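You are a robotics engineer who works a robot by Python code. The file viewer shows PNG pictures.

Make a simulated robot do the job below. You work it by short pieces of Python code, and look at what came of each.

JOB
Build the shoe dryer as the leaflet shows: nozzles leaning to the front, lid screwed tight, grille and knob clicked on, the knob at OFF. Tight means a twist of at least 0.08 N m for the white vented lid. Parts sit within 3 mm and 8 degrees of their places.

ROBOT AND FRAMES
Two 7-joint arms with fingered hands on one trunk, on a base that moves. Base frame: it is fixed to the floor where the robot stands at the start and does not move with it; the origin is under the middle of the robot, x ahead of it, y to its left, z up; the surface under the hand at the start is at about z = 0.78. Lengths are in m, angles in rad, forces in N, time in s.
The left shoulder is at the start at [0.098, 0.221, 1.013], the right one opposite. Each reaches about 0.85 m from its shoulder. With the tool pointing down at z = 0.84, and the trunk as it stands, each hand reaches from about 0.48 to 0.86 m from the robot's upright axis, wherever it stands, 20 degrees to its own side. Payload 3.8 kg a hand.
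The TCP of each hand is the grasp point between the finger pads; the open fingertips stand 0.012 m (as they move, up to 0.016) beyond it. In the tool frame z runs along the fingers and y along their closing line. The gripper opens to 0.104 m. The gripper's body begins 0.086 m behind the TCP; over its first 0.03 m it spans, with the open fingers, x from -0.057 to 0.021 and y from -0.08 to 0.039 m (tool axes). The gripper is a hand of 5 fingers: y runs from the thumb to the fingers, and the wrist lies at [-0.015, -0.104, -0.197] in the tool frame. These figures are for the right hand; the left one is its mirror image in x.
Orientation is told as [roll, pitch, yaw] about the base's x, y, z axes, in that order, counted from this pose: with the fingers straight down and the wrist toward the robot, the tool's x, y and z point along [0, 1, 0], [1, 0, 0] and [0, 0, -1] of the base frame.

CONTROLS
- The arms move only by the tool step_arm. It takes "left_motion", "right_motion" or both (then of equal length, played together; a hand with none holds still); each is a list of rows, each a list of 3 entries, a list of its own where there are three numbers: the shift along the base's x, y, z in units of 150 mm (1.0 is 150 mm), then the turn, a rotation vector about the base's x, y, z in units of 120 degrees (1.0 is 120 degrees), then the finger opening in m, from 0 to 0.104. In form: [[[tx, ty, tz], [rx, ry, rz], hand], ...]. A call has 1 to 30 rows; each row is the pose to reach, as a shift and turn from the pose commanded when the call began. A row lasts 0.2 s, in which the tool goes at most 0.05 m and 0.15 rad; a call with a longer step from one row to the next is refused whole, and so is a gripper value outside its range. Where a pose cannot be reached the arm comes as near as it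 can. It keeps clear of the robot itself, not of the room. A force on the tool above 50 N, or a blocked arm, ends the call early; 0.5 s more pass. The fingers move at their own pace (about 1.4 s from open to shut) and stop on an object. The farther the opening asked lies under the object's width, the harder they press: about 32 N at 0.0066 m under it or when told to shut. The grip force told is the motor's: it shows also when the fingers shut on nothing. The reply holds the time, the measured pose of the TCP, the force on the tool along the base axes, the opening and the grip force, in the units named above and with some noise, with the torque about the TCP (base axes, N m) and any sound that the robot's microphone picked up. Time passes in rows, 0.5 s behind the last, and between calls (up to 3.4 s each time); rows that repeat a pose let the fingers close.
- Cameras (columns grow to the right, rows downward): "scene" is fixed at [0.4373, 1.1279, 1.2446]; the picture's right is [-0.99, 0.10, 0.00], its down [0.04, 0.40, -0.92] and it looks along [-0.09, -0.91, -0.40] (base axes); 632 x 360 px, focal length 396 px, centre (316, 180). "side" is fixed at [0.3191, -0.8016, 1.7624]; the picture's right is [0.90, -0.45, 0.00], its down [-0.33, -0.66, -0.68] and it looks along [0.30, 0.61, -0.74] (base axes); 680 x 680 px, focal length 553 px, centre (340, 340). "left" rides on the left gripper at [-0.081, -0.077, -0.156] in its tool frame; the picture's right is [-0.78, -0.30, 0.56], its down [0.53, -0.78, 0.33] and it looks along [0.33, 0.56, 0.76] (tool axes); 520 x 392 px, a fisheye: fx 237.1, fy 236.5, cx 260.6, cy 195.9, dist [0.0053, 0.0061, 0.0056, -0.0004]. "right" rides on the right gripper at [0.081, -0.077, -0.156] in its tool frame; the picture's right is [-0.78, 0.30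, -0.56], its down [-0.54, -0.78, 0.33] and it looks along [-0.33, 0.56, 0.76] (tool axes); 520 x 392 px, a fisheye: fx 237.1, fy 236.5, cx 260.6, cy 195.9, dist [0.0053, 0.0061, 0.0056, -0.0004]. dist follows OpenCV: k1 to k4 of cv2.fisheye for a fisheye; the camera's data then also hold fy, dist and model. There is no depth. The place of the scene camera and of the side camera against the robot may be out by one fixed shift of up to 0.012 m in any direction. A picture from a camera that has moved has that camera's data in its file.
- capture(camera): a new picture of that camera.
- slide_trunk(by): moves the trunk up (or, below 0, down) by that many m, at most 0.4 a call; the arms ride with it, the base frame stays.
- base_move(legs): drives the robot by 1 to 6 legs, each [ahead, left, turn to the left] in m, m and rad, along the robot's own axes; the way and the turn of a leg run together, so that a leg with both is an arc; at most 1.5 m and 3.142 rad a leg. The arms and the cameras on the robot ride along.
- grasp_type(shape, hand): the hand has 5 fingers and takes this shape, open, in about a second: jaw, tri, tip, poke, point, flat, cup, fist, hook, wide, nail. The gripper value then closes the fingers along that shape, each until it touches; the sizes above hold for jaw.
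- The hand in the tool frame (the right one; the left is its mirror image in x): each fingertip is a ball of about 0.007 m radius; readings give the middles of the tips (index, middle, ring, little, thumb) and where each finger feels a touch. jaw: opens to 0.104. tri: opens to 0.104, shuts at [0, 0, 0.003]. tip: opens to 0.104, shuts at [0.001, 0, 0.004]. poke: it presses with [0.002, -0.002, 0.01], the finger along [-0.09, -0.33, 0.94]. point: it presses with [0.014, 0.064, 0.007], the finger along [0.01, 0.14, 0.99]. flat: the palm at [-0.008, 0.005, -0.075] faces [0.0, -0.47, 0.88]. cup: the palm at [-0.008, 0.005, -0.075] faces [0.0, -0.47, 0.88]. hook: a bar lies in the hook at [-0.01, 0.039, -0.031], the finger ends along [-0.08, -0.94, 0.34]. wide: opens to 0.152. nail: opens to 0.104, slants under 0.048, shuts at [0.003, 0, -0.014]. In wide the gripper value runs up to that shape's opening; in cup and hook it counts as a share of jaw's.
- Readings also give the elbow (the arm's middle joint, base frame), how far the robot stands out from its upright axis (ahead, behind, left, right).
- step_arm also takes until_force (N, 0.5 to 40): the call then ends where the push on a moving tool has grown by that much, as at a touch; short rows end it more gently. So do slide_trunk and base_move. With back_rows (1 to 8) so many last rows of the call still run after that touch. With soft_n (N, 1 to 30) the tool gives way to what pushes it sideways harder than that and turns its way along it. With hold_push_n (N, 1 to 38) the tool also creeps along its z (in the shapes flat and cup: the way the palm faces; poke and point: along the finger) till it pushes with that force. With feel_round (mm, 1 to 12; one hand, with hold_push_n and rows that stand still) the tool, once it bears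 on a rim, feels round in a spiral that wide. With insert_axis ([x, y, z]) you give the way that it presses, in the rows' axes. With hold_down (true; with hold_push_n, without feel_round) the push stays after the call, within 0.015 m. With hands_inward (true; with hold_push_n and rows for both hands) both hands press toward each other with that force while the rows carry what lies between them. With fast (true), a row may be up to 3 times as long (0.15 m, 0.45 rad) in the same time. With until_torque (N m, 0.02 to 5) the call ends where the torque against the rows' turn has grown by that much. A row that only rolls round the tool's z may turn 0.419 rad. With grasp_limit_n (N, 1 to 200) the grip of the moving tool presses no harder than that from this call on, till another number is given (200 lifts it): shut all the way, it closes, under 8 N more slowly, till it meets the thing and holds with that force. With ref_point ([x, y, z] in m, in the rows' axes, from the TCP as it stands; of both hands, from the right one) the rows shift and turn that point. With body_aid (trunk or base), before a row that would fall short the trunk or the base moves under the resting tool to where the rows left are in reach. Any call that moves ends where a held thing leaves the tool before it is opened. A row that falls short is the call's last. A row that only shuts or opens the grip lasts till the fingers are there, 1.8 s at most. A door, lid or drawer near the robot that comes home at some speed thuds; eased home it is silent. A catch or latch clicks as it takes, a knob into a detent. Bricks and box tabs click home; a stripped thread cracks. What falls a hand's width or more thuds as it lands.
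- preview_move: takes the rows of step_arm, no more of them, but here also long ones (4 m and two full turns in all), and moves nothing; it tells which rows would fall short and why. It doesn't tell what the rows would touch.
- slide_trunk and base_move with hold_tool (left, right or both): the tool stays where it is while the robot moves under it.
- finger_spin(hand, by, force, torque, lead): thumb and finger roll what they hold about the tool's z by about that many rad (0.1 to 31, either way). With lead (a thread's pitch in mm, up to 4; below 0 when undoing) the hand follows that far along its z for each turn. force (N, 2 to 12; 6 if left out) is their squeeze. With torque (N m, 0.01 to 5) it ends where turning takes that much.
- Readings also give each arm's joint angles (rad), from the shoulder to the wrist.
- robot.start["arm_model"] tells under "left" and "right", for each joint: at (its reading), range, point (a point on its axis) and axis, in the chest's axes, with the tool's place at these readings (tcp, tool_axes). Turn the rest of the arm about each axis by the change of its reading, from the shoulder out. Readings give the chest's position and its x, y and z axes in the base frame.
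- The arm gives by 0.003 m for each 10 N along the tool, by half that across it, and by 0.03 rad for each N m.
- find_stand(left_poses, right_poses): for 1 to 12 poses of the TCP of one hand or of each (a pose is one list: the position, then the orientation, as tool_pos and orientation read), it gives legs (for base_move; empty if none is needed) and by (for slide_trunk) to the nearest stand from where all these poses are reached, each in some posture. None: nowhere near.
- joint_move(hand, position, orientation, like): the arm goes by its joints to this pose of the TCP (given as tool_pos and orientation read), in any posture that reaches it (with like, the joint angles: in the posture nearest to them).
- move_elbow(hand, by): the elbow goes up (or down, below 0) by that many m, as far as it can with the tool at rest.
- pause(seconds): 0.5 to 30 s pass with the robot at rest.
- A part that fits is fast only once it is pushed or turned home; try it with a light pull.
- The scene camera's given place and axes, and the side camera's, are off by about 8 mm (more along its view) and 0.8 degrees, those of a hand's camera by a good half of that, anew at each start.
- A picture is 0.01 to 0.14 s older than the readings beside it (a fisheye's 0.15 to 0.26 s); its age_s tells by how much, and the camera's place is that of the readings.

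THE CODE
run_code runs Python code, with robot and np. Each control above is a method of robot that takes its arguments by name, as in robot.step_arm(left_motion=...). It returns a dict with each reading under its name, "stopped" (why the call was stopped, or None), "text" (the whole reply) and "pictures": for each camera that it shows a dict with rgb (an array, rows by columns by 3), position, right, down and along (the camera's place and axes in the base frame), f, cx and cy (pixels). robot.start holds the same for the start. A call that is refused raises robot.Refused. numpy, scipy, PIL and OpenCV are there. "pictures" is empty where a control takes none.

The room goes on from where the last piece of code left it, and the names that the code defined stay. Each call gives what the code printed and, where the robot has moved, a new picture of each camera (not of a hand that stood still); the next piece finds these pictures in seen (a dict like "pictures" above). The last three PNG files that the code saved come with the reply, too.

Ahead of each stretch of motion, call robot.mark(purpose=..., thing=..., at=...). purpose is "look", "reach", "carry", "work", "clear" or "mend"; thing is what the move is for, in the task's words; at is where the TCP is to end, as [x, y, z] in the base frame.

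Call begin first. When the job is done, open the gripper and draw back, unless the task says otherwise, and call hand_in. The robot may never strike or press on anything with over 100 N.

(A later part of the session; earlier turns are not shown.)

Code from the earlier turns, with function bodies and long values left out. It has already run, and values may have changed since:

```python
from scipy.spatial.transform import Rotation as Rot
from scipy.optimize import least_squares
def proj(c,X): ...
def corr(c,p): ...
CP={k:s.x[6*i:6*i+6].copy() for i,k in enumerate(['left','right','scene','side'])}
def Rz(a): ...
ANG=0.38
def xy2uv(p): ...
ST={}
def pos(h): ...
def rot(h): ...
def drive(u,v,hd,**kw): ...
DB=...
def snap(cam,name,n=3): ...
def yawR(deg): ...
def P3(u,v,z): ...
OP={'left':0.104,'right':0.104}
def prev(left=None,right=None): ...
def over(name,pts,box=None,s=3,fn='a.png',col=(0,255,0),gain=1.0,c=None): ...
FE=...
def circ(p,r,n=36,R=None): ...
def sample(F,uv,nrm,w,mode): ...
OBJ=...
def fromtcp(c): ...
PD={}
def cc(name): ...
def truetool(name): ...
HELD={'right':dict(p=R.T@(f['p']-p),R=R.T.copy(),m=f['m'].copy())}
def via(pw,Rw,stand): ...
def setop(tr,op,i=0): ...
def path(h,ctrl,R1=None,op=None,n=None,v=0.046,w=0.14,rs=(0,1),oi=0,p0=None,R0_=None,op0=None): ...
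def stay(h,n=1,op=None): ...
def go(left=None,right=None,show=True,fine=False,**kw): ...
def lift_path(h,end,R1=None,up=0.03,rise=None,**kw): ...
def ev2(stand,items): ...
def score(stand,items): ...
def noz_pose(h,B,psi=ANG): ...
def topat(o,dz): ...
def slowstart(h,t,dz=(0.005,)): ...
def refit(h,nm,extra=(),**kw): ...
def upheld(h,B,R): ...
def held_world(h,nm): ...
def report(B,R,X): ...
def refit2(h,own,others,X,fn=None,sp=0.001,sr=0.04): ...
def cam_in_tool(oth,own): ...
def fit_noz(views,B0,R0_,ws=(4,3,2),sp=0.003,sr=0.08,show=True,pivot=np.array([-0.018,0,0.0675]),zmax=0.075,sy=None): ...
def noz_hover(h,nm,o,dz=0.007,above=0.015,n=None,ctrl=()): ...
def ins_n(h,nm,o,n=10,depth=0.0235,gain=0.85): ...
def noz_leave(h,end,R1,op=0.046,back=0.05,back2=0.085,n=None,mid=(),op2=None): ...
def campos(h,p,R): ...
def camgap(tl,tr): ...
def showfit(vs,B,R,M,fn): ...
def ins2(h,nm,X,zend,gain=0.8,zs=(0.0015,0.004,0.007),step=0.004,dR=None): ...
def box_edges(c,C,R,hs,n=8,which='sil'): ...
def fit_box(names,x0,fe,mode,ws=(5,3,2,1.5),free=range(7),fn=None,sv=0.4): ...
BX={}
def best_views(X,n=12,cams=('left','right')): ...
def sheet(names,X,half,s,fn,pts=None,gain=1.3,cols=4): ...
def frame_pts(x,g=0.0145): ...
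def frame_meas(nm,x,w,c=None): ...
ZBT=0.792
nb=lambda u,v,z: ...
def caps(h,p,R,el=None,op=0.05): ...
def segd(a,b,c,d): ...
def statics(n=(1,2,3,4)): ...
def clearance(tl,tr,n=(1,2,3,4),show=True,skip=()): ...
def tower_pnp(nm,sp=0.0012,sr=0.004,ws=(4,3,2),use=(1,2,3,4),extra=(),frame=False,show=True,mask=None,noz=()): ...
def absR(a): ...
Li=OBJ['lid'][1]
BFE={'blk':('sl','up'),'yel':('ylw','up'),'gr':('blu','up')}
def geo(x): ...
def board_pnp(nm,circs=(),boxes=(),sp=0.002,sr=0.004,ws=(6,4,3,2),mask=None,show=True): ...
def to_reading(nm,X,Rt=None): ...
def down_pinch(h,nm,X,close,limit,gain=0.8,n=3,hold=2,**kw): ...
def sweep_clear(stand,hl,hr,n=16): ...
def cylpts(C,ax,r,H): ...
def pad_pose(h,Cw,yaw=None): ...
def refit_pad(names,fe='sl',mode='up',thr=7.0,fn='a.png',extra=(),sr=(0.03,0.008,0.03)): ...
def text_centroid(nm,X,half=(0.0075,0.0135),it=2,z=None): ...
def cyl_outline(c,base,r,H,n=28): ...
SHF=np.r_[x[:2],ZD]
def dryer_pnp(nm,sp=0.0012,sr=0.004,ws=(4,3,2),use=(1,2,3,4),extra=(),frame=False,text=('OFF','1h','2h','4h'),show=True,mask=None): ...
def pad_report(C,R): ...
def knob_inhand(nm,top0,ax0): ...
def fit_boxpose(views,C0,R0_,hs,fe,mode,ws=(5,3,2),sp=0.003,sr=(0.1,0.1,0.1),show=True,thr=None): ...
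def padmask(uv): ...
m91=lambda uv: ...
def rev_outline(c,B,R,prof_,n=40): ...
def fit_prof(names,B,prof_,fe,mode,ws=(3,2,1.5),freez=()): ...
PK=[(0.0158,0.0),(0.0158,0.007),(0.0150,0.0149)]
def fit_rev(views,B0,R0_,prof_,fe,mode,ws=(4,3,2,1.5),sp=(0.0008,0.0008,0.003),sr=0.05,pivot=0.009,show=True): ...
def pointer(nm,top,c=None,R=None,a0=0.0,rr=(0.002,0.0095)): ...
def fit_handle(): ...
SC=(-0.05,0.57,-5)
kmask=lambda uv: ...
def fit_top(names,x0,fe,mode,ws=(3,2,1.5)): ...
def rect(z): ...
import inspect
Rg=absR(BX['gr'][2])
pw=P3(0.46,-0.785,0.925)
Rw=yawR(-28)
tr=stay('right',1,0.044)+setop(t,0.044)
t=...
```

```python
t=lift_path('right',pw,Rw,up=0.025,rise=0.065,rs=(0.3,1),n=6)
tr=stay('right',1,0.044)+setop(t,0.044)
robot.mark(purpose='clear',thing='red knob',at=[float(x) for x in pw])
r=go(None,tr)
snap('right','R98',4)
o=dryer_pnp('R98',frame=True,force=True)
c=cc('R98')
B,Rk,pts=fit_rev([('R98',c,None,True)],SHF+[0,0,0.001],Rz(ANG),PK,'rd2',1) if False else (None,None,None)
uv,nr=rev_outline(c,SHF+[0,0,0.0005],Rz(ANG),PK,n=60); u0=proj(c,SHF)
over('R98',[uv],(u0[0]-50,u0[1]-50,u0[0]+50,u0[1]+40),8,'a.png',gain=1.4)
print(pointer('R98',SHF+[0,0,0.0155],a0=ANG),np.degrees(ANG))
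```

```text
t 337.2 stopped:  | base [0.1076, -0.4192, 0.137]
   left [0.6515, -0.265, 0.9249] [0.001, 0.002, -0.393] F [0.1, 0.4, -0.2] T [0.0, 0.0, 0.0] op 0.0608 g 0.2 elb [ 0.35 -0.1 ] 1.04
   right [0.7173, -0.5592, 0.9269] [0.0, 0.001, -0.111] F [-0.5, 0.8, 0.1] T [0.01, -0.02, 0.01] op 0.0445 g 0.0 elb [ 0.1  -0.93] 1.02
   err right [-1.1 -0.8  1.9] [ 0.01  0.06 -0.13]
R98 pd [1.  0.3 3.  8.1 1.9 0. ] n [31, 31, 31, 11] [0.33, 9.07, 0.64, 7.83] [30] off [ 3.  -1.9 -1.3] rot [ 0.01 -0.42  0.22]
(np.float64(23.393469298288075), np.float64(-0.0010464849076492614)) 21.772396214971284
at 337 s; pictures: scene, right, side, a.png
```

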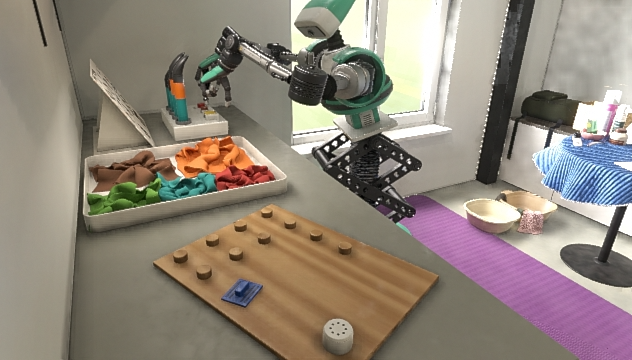

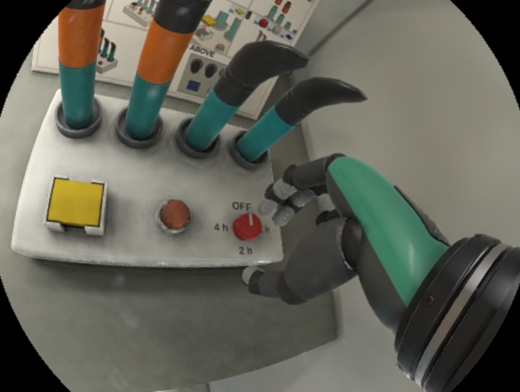

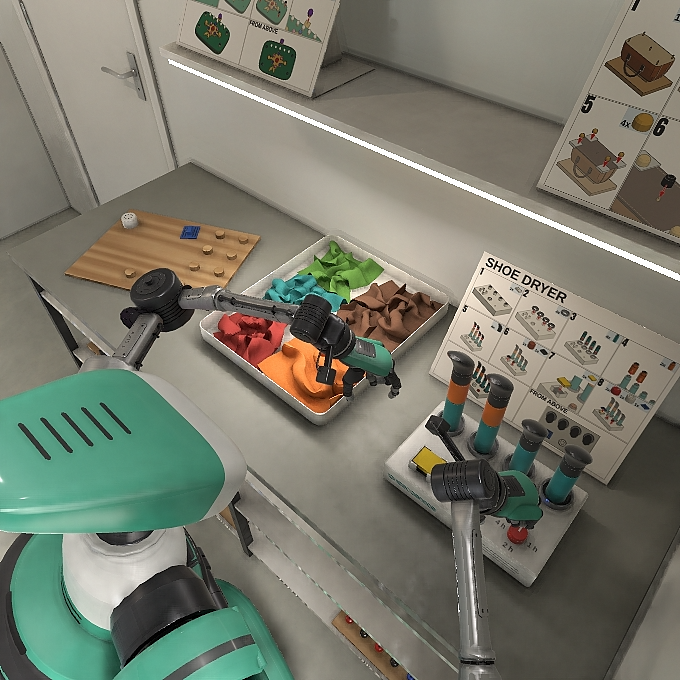

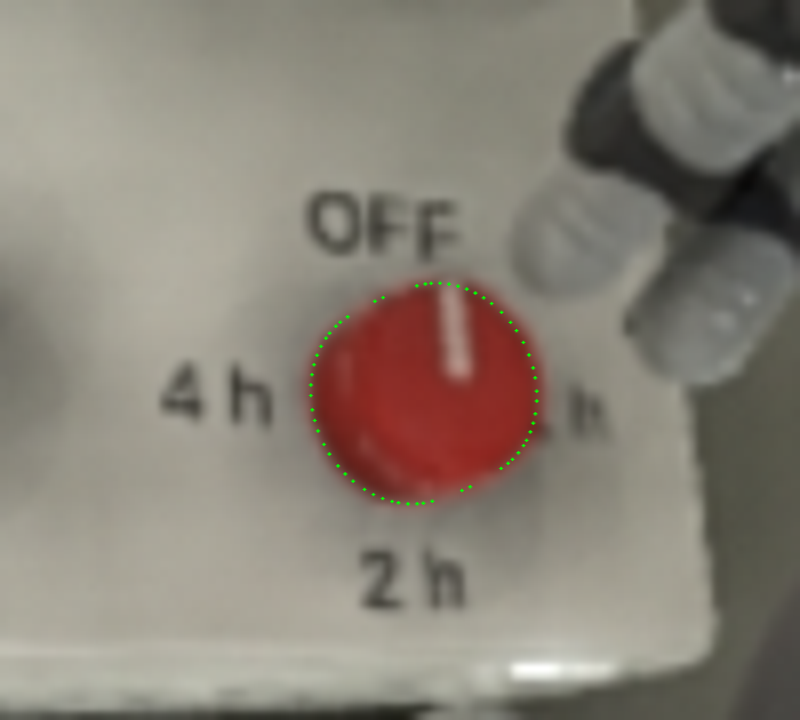

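```python
HELD['right']=None
sweep_clear(SC,(pos('left'),rot('left'),0.064),(pos('right'),rot('right'),0.044))
robot.mark(purpose='reach',thing='white vented lid and blue grille',at=[float(x) for x in Li+[0,0,0.03]])
r=drive(*SC)
print(xy2uv(pos('left')),xy2uv(pos('right')))
snap('left','L100',4); snap('right','R100',4); snap('side','S100',3); snap('scene','C100',3)
```

```text
sweep clearance (np.float64(0.05369448239757628), np.float64(0.19), 'right', 'fing2', 'tower1')
leg [-0.1589  0.9875] 0.1557335374002835 goal [-0.2579  0.5108] 0.2927335374002835
t 342.8 stopped:  | base [-0.2478, 0.4855, 0.292]
   left [0.2672, 0.7185, 0.9249] [0.001, 0.002, -0.244] F [-0.6, 0.6, -0.1] T [-0.03, -0.01, 0.03] op 0.0608 g 0.1 elb [0.3  0.93] 1.04
   right [0.3769, 0.4365, 0.9251] [0.001, 0.004, 0.041] F [1.3, -0.3, -0.2] T [0.01, 0.03, 0.01] op 0.0445 g 0.1 elb [0.19 0.07] 1.02
[0.5146 0.5681] [0.5119 0.2656]
at 343 s; pictures: scene, right, left, side
```

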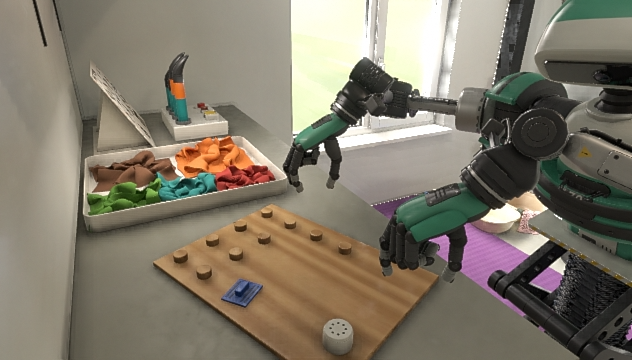

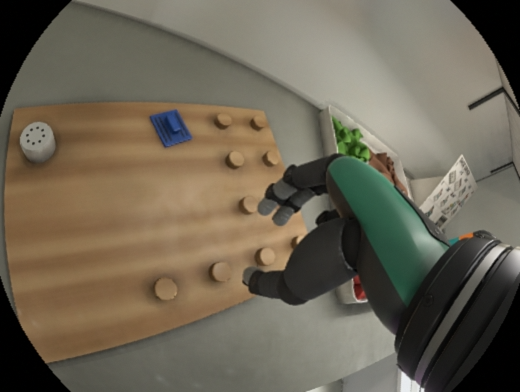

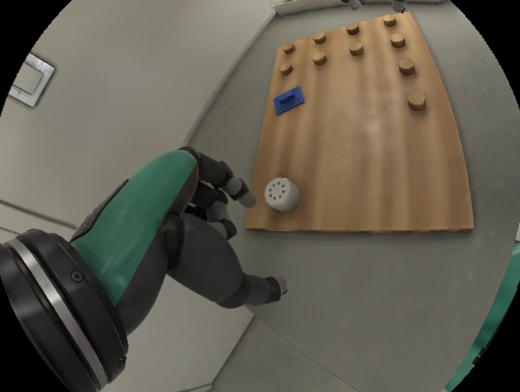

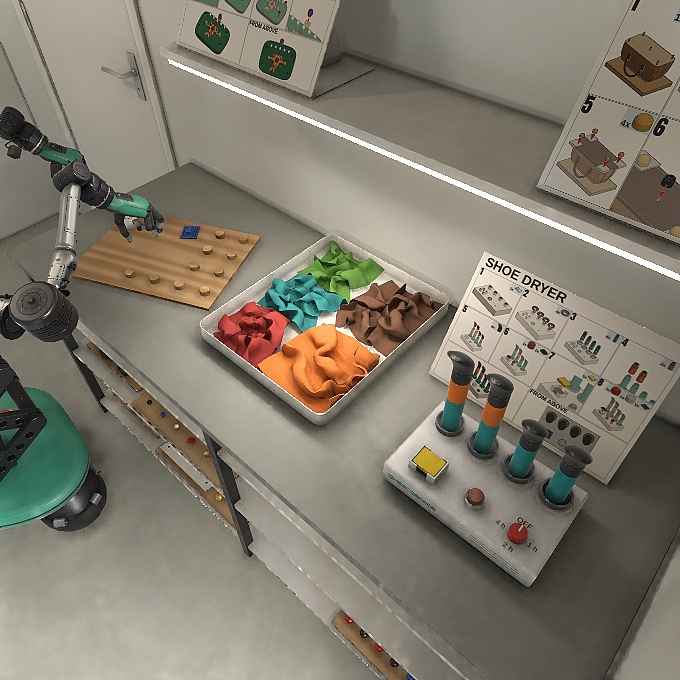

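```python
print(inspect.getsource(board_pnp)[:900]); print(list(OBJ.keys())); print(BFE)
print({k:(v[0],np.round(v[1],4)) for k,v in OBJ.items()})
print([k for k in DB][-40:])
over('L100',[circ(Li,0.022)[0],circ(Li-[0,0,0.026],0.022)[0]]+[v[1][None] for v in OBJ.values()],(230,0,480,250),4,'a.png',gain=1.3)
over('R100',[circ(Li,0.022)[0],circ(Li-[0,0,0.026],0.022)[0]]+[v[1][None] for v in OBJ.values()],(0,80,320,330),3.3,'b.png',gain=1.3)
```

```text
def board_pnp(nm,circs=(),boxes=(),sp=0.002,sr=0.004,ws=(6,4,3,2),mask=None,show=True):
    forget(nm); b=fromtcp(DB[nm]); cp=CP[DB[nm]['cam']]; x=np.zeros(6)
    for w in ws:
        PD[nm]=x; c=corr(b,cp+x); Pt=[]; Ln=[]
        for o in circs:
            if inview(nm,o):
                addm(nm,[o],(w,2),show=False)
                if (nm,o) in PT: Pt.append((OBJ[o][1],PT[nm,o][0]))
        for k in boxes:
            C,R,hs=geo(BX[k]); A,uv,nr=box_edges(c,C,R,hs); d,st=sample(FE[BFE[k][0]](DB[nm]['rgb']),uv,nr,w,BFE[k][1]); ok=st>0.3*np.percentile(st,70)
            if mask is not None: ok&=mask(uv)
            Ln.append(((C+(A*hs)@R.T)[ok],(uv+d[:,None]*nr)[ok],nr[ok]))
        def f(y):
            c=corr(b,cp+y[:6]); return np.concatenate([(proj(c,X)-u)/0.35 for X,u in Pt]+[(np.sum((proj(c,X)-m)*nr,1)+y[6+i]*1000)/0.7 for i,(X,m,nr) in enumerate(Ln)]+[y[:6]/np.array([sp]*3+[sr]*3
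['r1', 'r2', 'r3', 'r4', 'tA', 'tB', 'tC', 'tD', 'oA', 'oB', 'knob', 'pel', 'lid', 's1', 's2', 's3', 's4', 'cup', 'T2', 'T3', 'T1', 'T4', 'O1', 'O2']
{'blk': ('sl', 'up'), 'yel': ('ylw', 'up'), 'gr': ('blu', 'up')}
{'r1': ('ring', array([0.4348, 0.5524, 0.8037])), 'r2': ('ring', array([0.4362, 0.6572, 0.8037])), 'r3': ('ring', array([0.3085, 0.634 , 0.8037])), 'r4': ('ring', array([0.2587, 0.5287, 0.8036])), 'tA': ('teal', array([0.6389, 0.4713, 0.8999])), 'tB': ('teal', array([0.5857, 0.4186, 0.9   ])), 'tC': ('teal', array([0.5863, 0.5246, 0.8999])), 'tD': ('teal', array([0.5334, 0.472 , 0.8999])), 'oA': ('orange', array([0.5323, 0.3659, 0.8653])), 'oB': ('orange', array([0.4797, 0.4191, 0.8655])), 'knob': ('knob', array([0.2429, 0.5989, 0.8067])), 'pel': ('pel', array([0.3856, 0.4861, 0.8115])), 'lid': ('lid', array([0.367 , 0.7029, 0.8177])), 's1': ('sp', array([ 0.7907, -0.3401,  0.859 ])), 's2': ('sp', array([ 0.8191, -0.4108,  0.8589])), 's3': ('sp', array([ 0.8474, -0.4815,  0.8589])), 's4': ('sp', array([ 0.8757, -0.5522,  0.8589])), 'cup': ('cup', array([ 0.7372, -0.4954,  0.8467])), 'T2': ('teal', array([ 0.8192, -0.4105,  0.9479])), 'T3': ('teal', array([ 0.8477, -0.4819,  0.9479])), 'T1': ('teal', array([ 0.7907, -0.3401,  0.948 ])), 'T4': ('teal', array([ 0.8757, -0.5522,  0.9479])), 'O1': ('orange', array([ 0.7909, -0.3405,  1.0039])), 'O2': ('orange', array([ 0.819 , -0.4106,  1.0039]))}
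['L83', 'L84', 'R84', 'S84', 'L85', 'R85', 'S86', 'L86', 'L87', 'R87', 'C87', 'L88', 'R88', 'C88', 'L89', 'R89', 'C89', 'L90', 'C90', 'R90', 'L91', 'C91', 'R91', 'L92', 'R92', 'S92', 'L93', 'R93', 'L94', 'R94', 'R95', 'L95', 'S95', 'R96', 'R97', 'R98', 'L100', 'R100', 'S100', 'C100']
at 343 s; pictures: a.png, b.png
```

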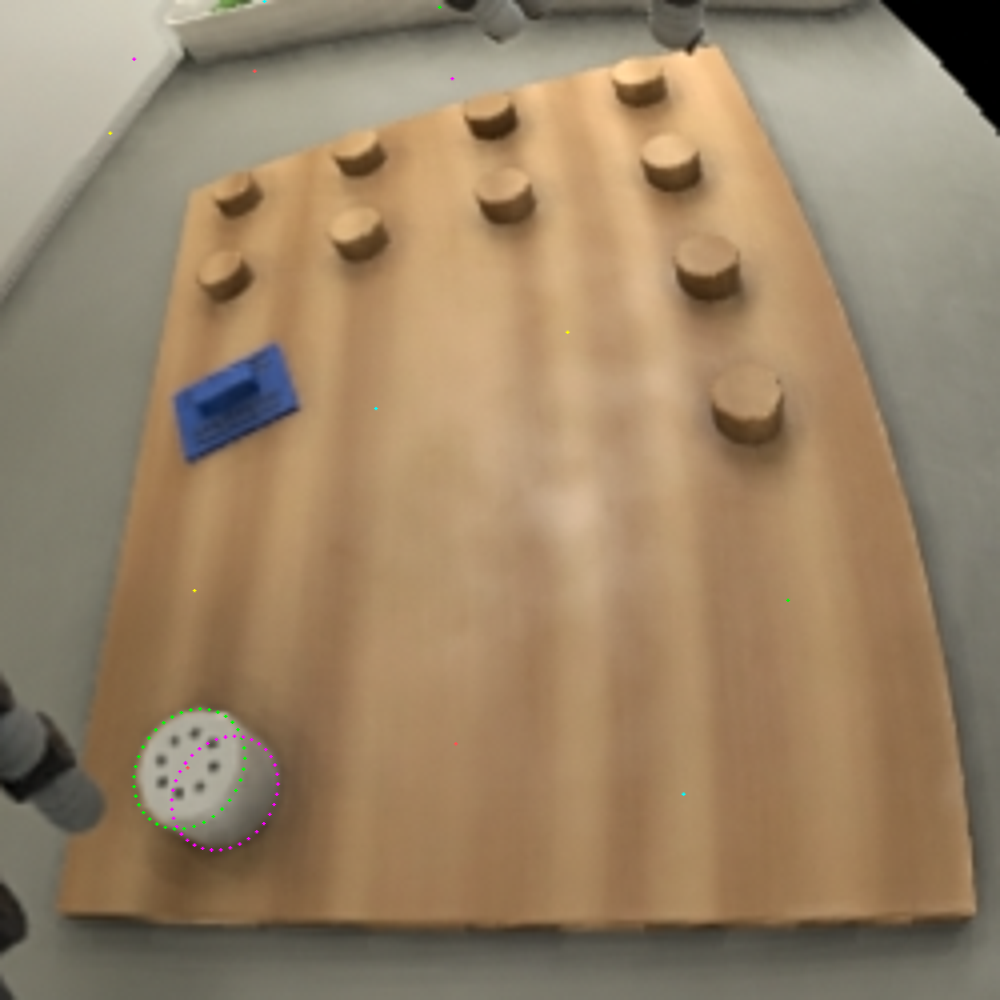

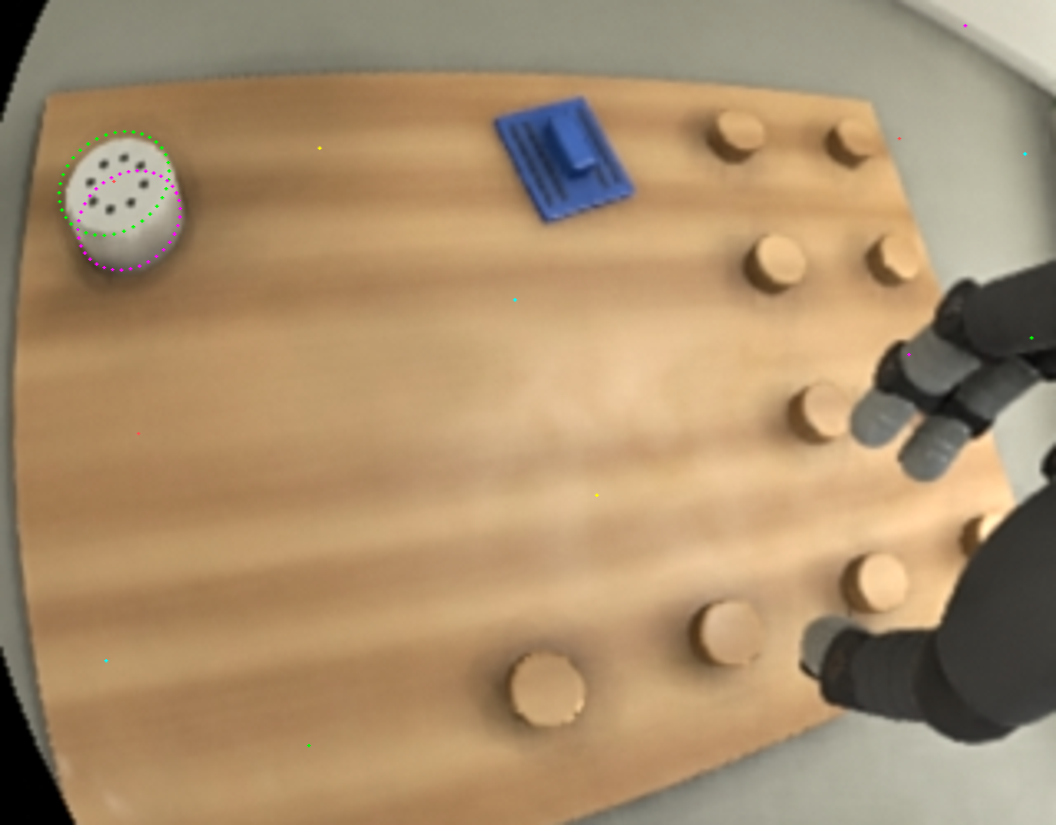

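```python
board_pnp('R100',['lid'],['gr']); board_pnp('L100',['lid'],['gr'])
Gh=np.r_[BX['gr'][:2],0.807]
RLid=yawR(-30)
pl=to_reading('L100',Li+[0,0,0.014]); pr,Rr_=to_reading('R100',Gh+[0,0,0.014],Rg)
tl=path('left',[np.r_[pl[:2],0.905],pl],RLid,0.064,n=9,rs=(0,0.8))
tr=path('right',[np.r_[pr[:2],0.91],pr],Rr_,0.03,n=9,rs=(0,0.85))
print([np.round(np.linalg.norm(a[0]-b[0]),3) for a,b in zip(tr[1:],tr)])
clearance(tl,tr); print(camgap(tl,tr)); prev(tl,tr)
st=(*xy2uv(ST['robot x, y, heading'][:2]),np.degrees(ST['robot x, y, heading'][2]-ANG)); print(st)
ev2(st,[('gr','right',pr,Rr_),('lid','left',pl,RLid)])
```

```text
R100 pd [-0.2 -1.4 -2.1  0.5 -1.3  1.1] pts [0.09] n [36] off [-0.2  1.9  1.8] rot [ 0.1  -0.   -0.01]
L100 pd [ 0.1  1.2 -0.7 -0.1 -1.  -6.5] pts [0.26] n [36] off [-1.3  0.7  0. ] rot [-0.19 -0.11  0.31]
[np.float64(0.036), np.float64(0.043), np.float64(0.043), np.float64(0.043), np.float64(0.035), np.float64(0.022), np.float64(0.011), np.float64(0.002)]
clear arms 0.052 (8, 'body', 'wrist') [133, 116, 100, 79, 66, 61, 54, 52, 52]
clear left 1.059 (6, 'cam', 'noz1+1') [1108, 1098, 1086, 1076, 1065, 1060, 1059, 1059, 1059]
clear right 0.728 (0, 'fore', 'noz1+1') [727, 727, 727, 727, 727, 727, 727, 727, 727]
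[0.183 0.166 0.159 0.167 0.187 0.207 0.211 0.212 0.212]
preview 9 every row is in reach
left fingertips at the last pose, as now bent (base frame): [[0.406, 0.698, 0.827], [0.365, 0.713, 0.878], [0.365, 0.729, 0.886], [0.365, 0.74, 0.893], [0.33, 0.709, 0.828]]
right fingertips at the last pose, as now bent (base frame): [[0.543, 0.574, 0.816], [0.535, 0.558, 0.816], [0.496, 0.561, 0.875], [0.489, 0.552, 0.882], [0.487, 0.594, 0.817]]
(np.float64(-0.050041208795856135), np.float64(0.5427807728929328), np.float64(-5.042028597151246))
stand (np.float64(-0.050041208795856135), np.float64(0.5427807728929328), np.float64(-5.042028597151246))
 gr     right err 0.000 margin 0.56 elbow uv [0.32 0.27] z 1.04 q [ 2.    0.16 -1.82  0.82 -1.98  1.42 -1.63]
 lid    left  err 0.000 margin 0.82 elbow uv [0.34 0.85] z 0.98 q [ 1.74  0.54 -1.33  1.56  1.08 -1.19  0.61]
at 343 s; pictures: scene, side
```

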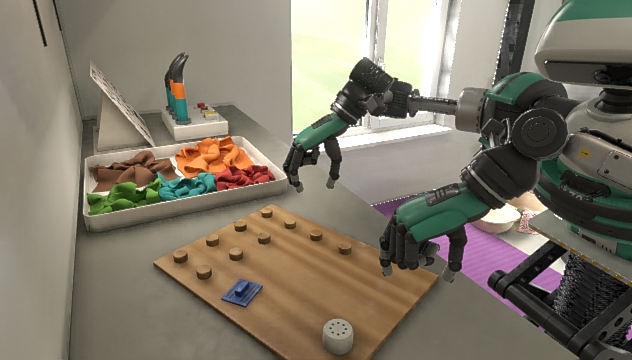

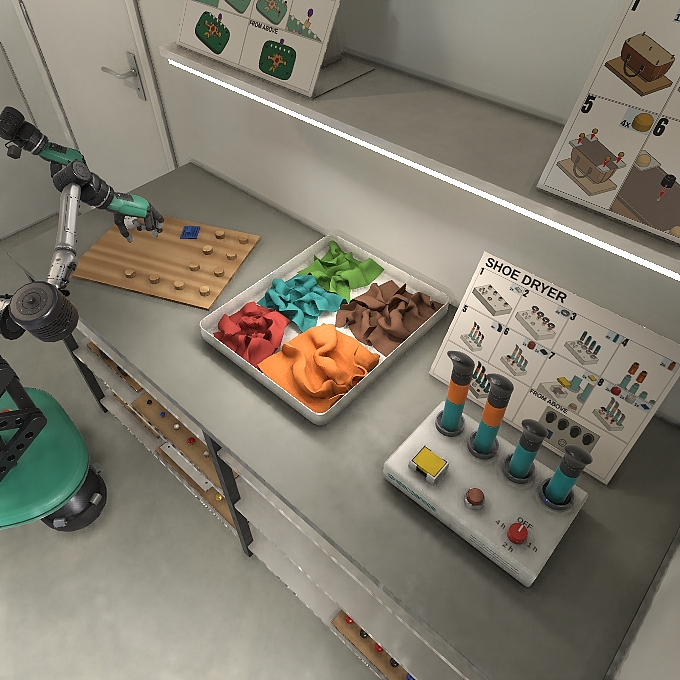

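```python
robot.mark(purpose='reach',thing='white vented lid (left) and blue grille (right)',at=[float(x) for x in pl])
r=go(tl,tr)
snap('left','L101',4); snap('right','R101',4); snap('scene','C101',3)
```

```text
t 345.1 stopped:  | base [-0.2478, 0.4854, 0.292]
   left [0.3685, 0.7046, 0.831] [-0.003, -0.004, -0.147] F [0.1, -0.3, 0.1] T [-0.03, -0.01, 0.0] op 0.0608 g 0.1 elb [0.34 0.86] 1.01
   right [0.5114, 0.5796, 0.8228] [0.001, -0.005, -0.495] F [1.6, 0.0, -0.3] T [0.04, -0.01, -0.03] op 0.0296 g 0.1 elb [0.31 0.28] 1.0
   err left [ 0.2  2.4 -0.7] [-0.2 -0.2 -0.2]
   err right [-2.4  0.5  3.6] [ 0.01 -0.28  0.14]
at 345 s; pictures: scene, right, left, side
```

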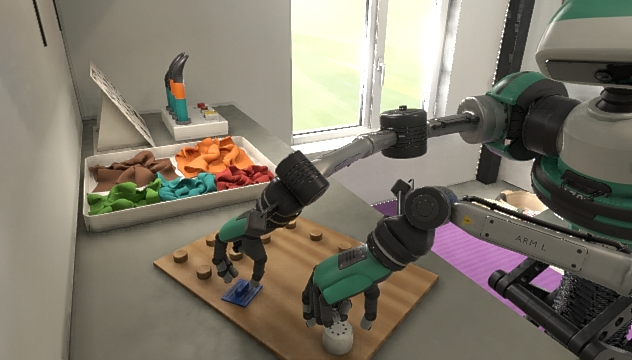

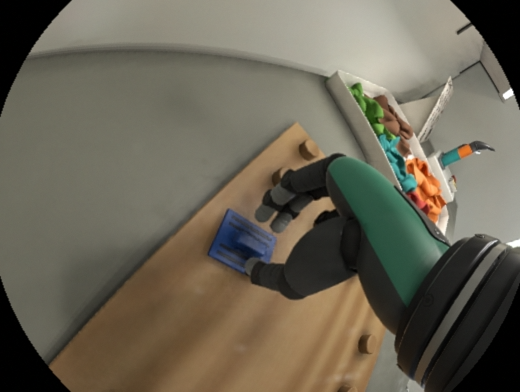

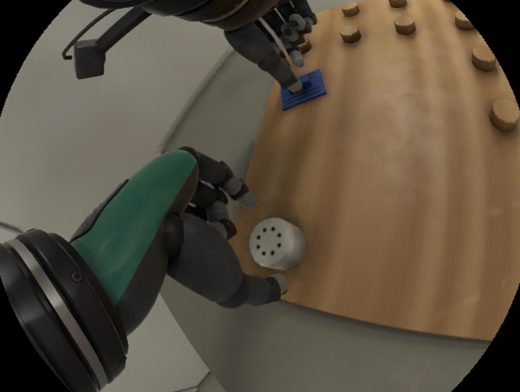

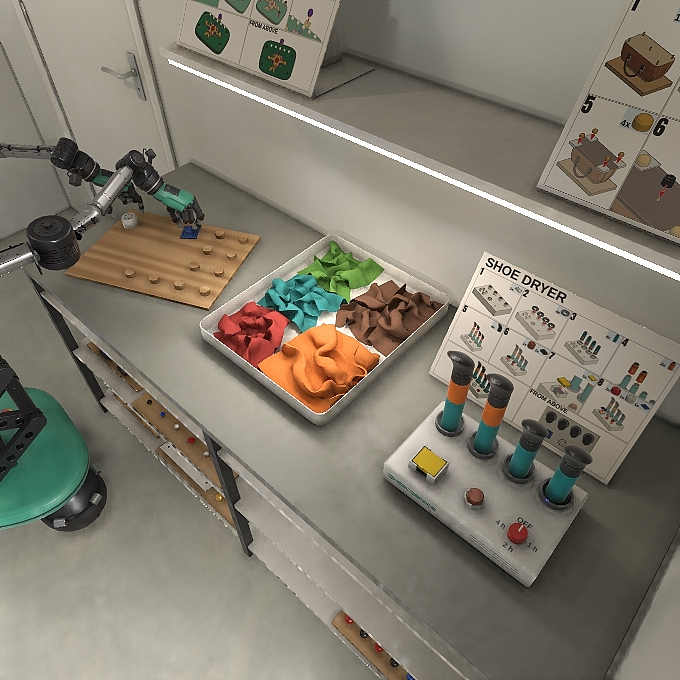

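```python
mL=lambda uv:~((np.abs(uv[:,0]-296)<12)&(uv[:,1]<96))
board_pnp('L101',['lid'],['gr'],mask=mL)
mR=lambda uv:~((uv[:,0]>240)&(uv[:,1]>255))&~((uv[:,0]>265)&(uv[:,1]<236))
ptsR=board_pnp('R101',[],['gr'],mask=mR)
from scipy.ndimage import gaussian_filter, gaussian_laplace, minimum_filter, maximum_filter
def holes(nm,u0,half,sig=1.3,k=8):
    G=DB[nm]['rgb'].mean(2); Lp=gaussian_laplace(G,sig); x0,y0=int(u0[0]),int(u0[1])
    mx=(Lp==maximum_filter(Lp,5)); ys,xs=np.nonzero(mx); d=np.hypot(xs+.5-u0[0],ys+.5-u0[1]); s=d<half; ys,xs=ys[s],xs[s]; o=np.argsort(-Lp[ys,xs])[:k]; out=[]
    for y,x in zip(ys[o],xs[o]):
        dx=0.5*(Lp[y,x-1]-Lp[y,x+1])/(Lp[y,x-1]-2*Lp[y,x]+Lp[y,x+1]); dy=0.5*(Lp[y-1,x]-Lp[y+1,x])/(Lp[y-1,x]-2*Lp[y,x]+Lp[y+1,x]); out.append([x+.5+dx,y+.5+dy,Lp[y,x]])
    return np.array(out)
def backz(c,uv,z):
    return np.array([least_squares(lambda x:proj(c,np.r_[x,z])-u,Li[:2],x_scale=0.001).x for u in uv])
for nm,half,sig in(('L101',17,1.3),('L100',11,1.0),('R100',12,1.0),('C100',12,0.9)):
    Hh=holes(nm,proj(cc(nm),Li),half,sig); P_=backz(cc(nm),Hh[:,:2],Li[2]); ce=P_.mean(0); rr=np.linalg.norm(P_-ce,axis=1); a=np.arctan2(*(P_-ce).T[::-1])
    print(nm,np.round(Hh[:,2],1),np.round((ce-Li[:2])*1000,1),np.round(rr*1000,1),np.round(np.degrees(a)%45,1))
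u0=proj(cc('L101'),Li)
over('L101',[circ(Li,0.0215,60)[0],circ(Li-[0,0,0.0257],0.0215,60)[0]],(u0[0]-50,u0[1]-55,u0[0]+60,u0[1]+65),8,'a.png',gain=1.4)
u0=proj(cc('R101'),Gh); C,Rb,hs=geo(BX['gr'])
hb=box_edges(cc('R101'),Gh-[0,0,0.006],Rb,np.array([0.005,0.015,0.006]),n=12,which='top')[1]
over('R101',[box_edges(cc('R101'),C,Rb,hs,n=12)[1],hb],(u0[0]-55,u0[1]-60,u0[0]+65,u0[1]+50),8,'b.png',gain=1.5)
```

```text
L101 pd [ 0.2 -0.7 -1.   1.2  1.8  2.4] pts [0.09] n [30] off [-0.1 -1.2  0.8] rot [-0.02  0.05 -0.18]
R101 pd [ 0.3 -1.1 -0.3  0.9  0.   0.1] pts [] n [24] off [ 1.1 -0.   0.8] rot [-0.01 -0.05  0.03]
L101 [31.1 29.  27.3 27.1 26.8 26.8 25.9 25.5] [1.9 1.5] [11.  11.1 11.  11.  11.  11.  11.  11. ] [35.2 35.4 35.4 35.6 36.3 36.  36.1 35.5]
L100 [40.3 39.9 39.5 34.9 33.9 32.2 30.6 30.4] [0.7 0. ] [11.1 11.  11.  11.1 11.  11.3 10.9 10.9] [36.  36.4 35.2 37.6 36.2 35.7 36.6 36.4]
R100 [58.4 56.3 56.3 53.9 53.6 52.4 48.7 47.6] [0.8 2. ] [11.  11.1 11.1 11.  10.9 11.2 11.1 11. ] [36.  35.7 35.  34.7 36.  36.  35.6 35.4]
C100 [73.1 67.9 67.4 64.2 62.4 61.5 59.5 59.2] [ 0.1 -0.2] [11.  11.  11.  11.  11.  10.8 11.  11.1] [36.9 35.8 35.8 36.1 35.8 35.9 35.9 35.9]
at 345 s; pictures: a.png, b.png
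```

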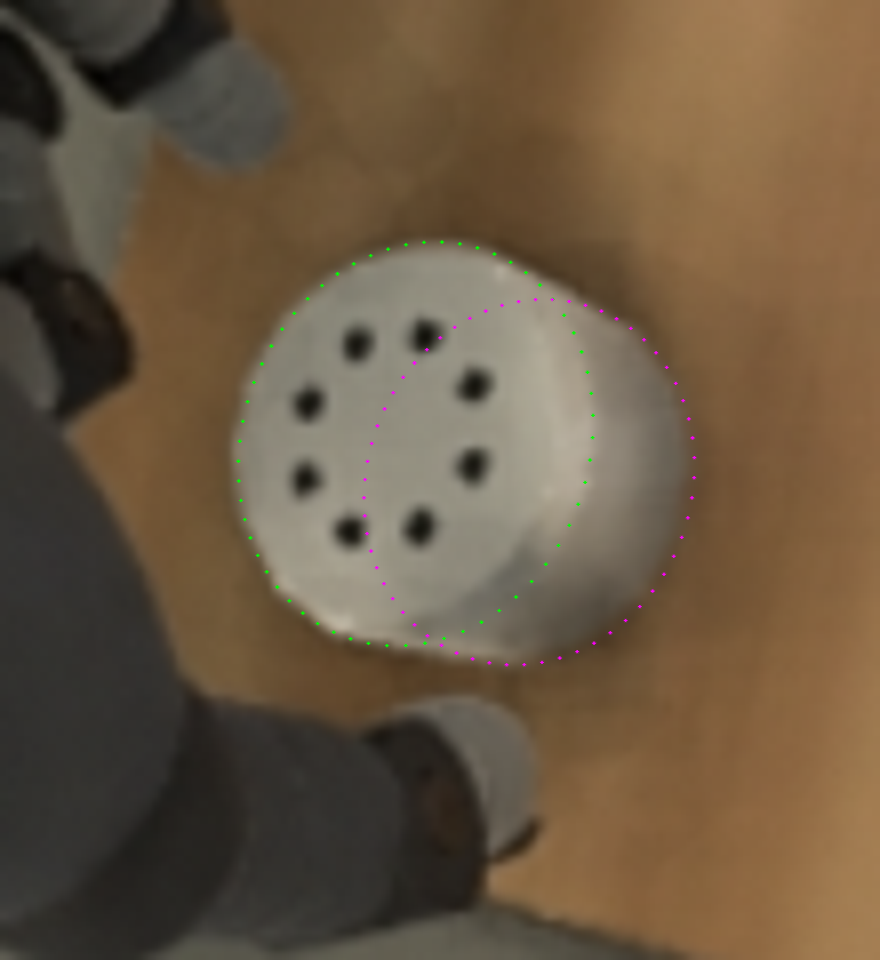

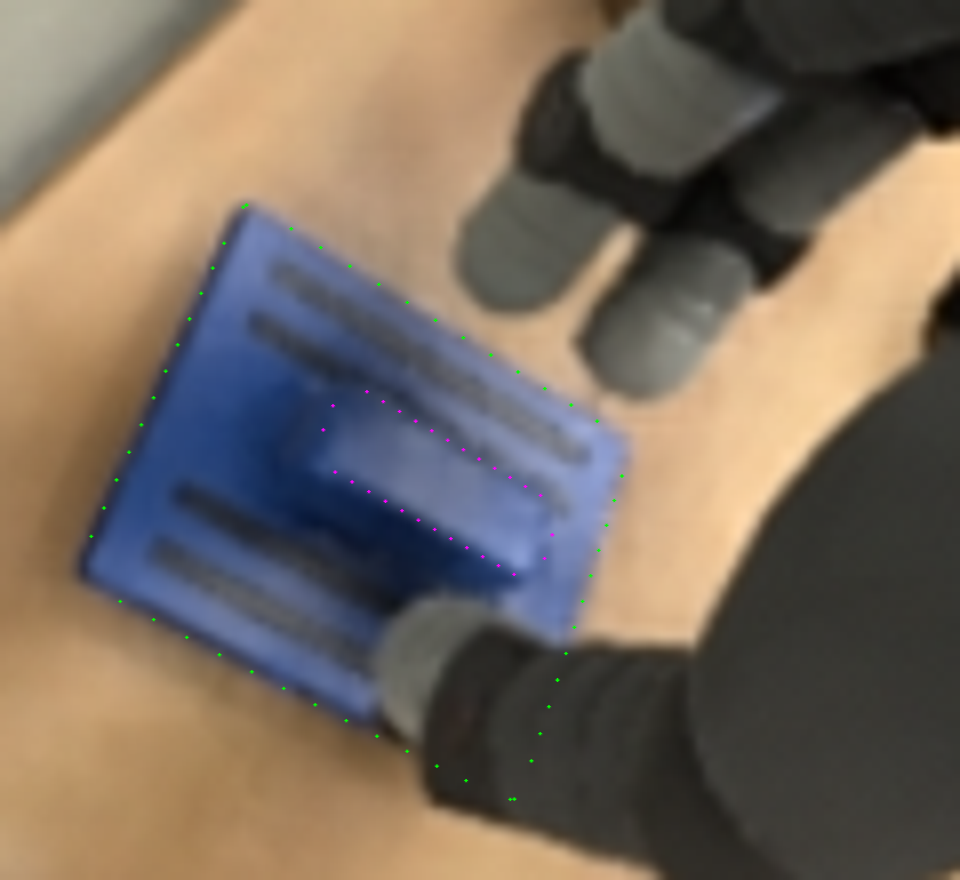

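```python
FE['wh']=lambda im:im[...,2]-0.45*im[...,0]
LV={'L101':(17,1.3),'L100':(11,1.0),'R100':(12,1.0),'C100':(12,0.9)}
def ring8(top,R,ph,r=0.011):
    a=ph+np.arange(8)*np.pi/4; return top+r*np.stack([np.cos(a),np.sin(a),0*a],-1)@R.T
def match8(uv,Hh): return Hh[np.argmin(np.linalg.norm(uv[:,None]-Hh[None,:,:2],axis=2),1),:2]
names=list(LV); top=Li+[0.001,0.001,0]; ph=np.radians(35.8)
HO={nm:match8(proj(cc(nm),ring8(top,np.eye(3),ph)),holes(nm,proj(cc(nm),Li),*LV[nm])) for nm in names}
def camx(nm,x):
    d=DB[nm]; return corr(fromtcp(d),CP[d['cam']]+x) if d['cam'] in('left','right') else corr(d,CP[d['cam']]+x)
def lidprof(y): return [(y[4],0),(y[4],y[2]-ZBT-y[5]),(y[4]-y[5],y[2]-ZBT)]
y=np.r_[top,ph,0.022,0.003,np.concatenate([PD.get(n,np.zeros(6)) for n in names])]
C,Rb,hs=geo(BX['gr'])
for w in(3,2,1.5):
    D_=[]
    for k,nm in enumerate(names):
        c=camx(nm,y[6+6*k:12+6*k]); uv,nr=rev_outline(c,np.r_[y[:2],ZBT],np.eye(3),lidprof(y),n=48); d,st=sample(FE['wh'](DB[nm]['rgb']),uv,nr,w,'down'); ok=st>0.25*np.percentile(st,70)
        A,u2,n2=box_edges(c,C,Rb,hs); d2,s2=sample(FE['blu'](DB[nm]['rgb']),u2,n2,w,'up'); o2=s2>0.3*np.percentile(s2,70)
        if nm=='L101': o2&=mL(u2)
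        D_.append((uv+d[:,None]*nr,nr,ok,(C+(A*hs)@Rb.T)[o2],(u2+d2[:,None]*n2)[o2],n2[o2]))
    def f(z):
        out=[]; b=z[6+24:]*1000
        for k,(nm,d) in enumerate(zip(names,D_)):
            x=z[6+6*k:12+6*k]; c=camx(nm,x)
            out+=[(proj(c,ring8(z[:3],np.eye(3),z[3]))-HO[nm]).ravel()/0.2,(np.sum((rev_outline(c,np.r_[z[:2],ZBT],np.eye(3),lidprof(z),n=48)[0]-d[0])*d[1],1)[d[2]]+b[k])/0.6,(np.sum((proj(c,d[3])-d[4])*d[5],1)+b[4+k])/0.7,x/(np.array([0.0012]*3+[0.004]*3)*(0.3 if nm[0]=='C' else 1))]
        return np.concatenate(out+[b/0.3])
    jac=lambda z:np.stack([(f(z+e)-f(z-e))/2e-5 for e in np.eye(len(z))*1e-5],1)
    s=least_squares(f,np.r_[y[:30],np.zeros(8)],jac=jac,x_scale=0.001,loss='soft_l1',f_scale=0.8); y=s.x
print(np.round(y[:6],4),np.round(y[6:30].reshape(4,6)*1000,1),np.round(y[30:]*1000,2))
Li2=y[:3].copy(); PL=lidprof(y); LPH=y[3]
for k,nm in enumerate(names[:3]): PD[nm]=y[6+6*k:12+6*k].copy()
p,R=truetool('L101'); print('tool',p,'lid top in tool',R.T@(Li2-p), 'off',p-DB['L101']['tcp'])
u0=proj(cc('L101'),Li)
over('L101',[rev_outline(cc('L101'),np.r_[Li2[:2],ZBT],np.eye(3),PL,n=80)[0],ring8(Li2,np.eye(3),LPH),circ(Li2,PL[2][0],60)[0]],(u0[0]-50,u0[1]-55,u0[0]+60,u0[1]+65),8,'a.png',gain=1.4)
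p,R=truetool('R101'); print('handle top in tool',R.T@(Gh-p),np.degrees(Rot.from_matrix(Rg@R.T).as_rotvec()))
```

```text
[0.3674 0.7037 0.8193 0.6251 0.0215 0.0028] [[ 0.6 -0.4 -1.8  0.9  0.2  1.4]
 [-0.9  1.6 -0.9  0.9 -1.6  0. ]
 [-0.  -1.  -1.6  1.8 -2.5  2.1]
 [-0.  -0.1  0.1  0.3 -0.2 -0.5]] [ 0.06  0.08  0.07  0.06 -0.46 -0.41 -0.35 -0.27]
tool [0.3676 0.7033 0.8322] lid top in tool [ 0.0004 -0.0003  0.0129] off [-0.0009 -0.0013  0.0012]
handle top in tool [0.0017 0.0003 0.0166] [ 0.0917  0.3259 -0.1768]
at 345 s; pictures: a.png
```

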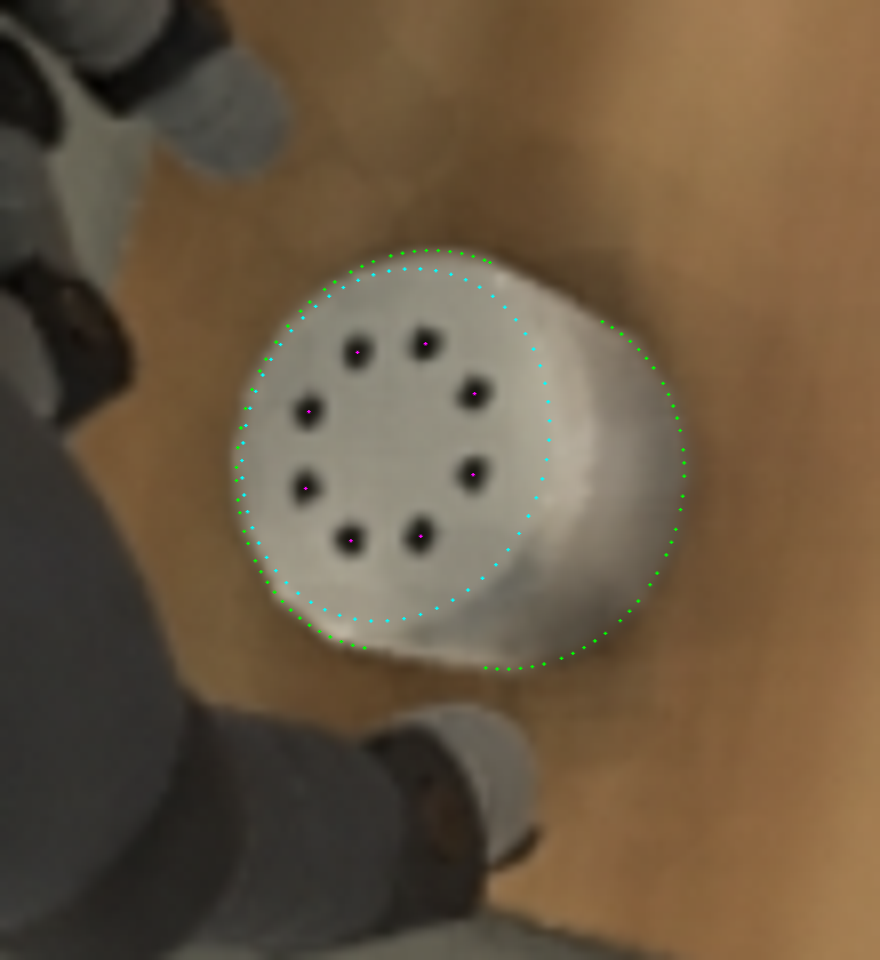

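```python
def dp(h,nm,X,close,gain=0.8,hold=2,Rt=None):
    p,R=truetool(nm); d=np.array(X)-p; d[:2]*=gain; print(h,'move',np.round(d*1000,1))
    rv=np.zeros(3) if Rt is None else Rot.from_matrix(Rt@R.T).as_rotvec()
    t=[(pos(h)+d*f,Rot.from_rotvec(rv*f).as_matrix()@rot(h),OP[h]) for f in (0.45,0.85,1.0)]
    return t+setop([t[-1]]*hold,close)
tl=dp('left','L101',Li2-[0,0,0.0072],0.03,Rt=RLid); tr=dp('right','R101',np.r_[Gh[:2],0.8066],0.0,Rt=Rg)
robot.mark(purpose='reach',thing='white vented lid (left) and blue grille (right)',at=[float(x) for x in tl[-1][0]])
r=go(tl,tr,fine=True)
snap('left','L102',4); snap('right','R102',4); snap('scene','C102',3)
```

```text
left move [ -0.2   0.3 -20.1]
right move [  1.    1.1 -17. ]
t 347.5 stopped:  | base [-0.2478, 0.4854, 0.292]
   left [0.368, 0.7028, 0.8112] [0.005, -0.001, -0.139] F [0.19, 0.17, -0.38] T [0.0, 0.03, 0.02] op 0.0401 g 10.5 elb [0.34 0.85] 1.0
   right [0.5142, 0.5815, 0.8061] [-0.003, 0.005, -0.493] F [-0.15, 0.36, 4.37] T [0.03, 0.03, 0.01] op 0.0052 g 22.2 elb [0.31 0.28] 1.0
   >> ['left_touch: [[-0.0011, 0.0211, 0.0038], -, -, -, [0.0015, -0.0231, 0.0024]]', 'right_touch: [[0.0084, 0.0047, 0.0042], [-0.0089, 0.006, 0.0033], -, -, [0.0014, -0.0088, 0.0043]]']
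   err left [-0.3 -2.1  0.3] [ 0.29 -0.1   0.17]
   err right [1.8 0.8 0.3] [-0.02  0.29  0.29]
at 347 s; pictures: scene, right, left, side
```

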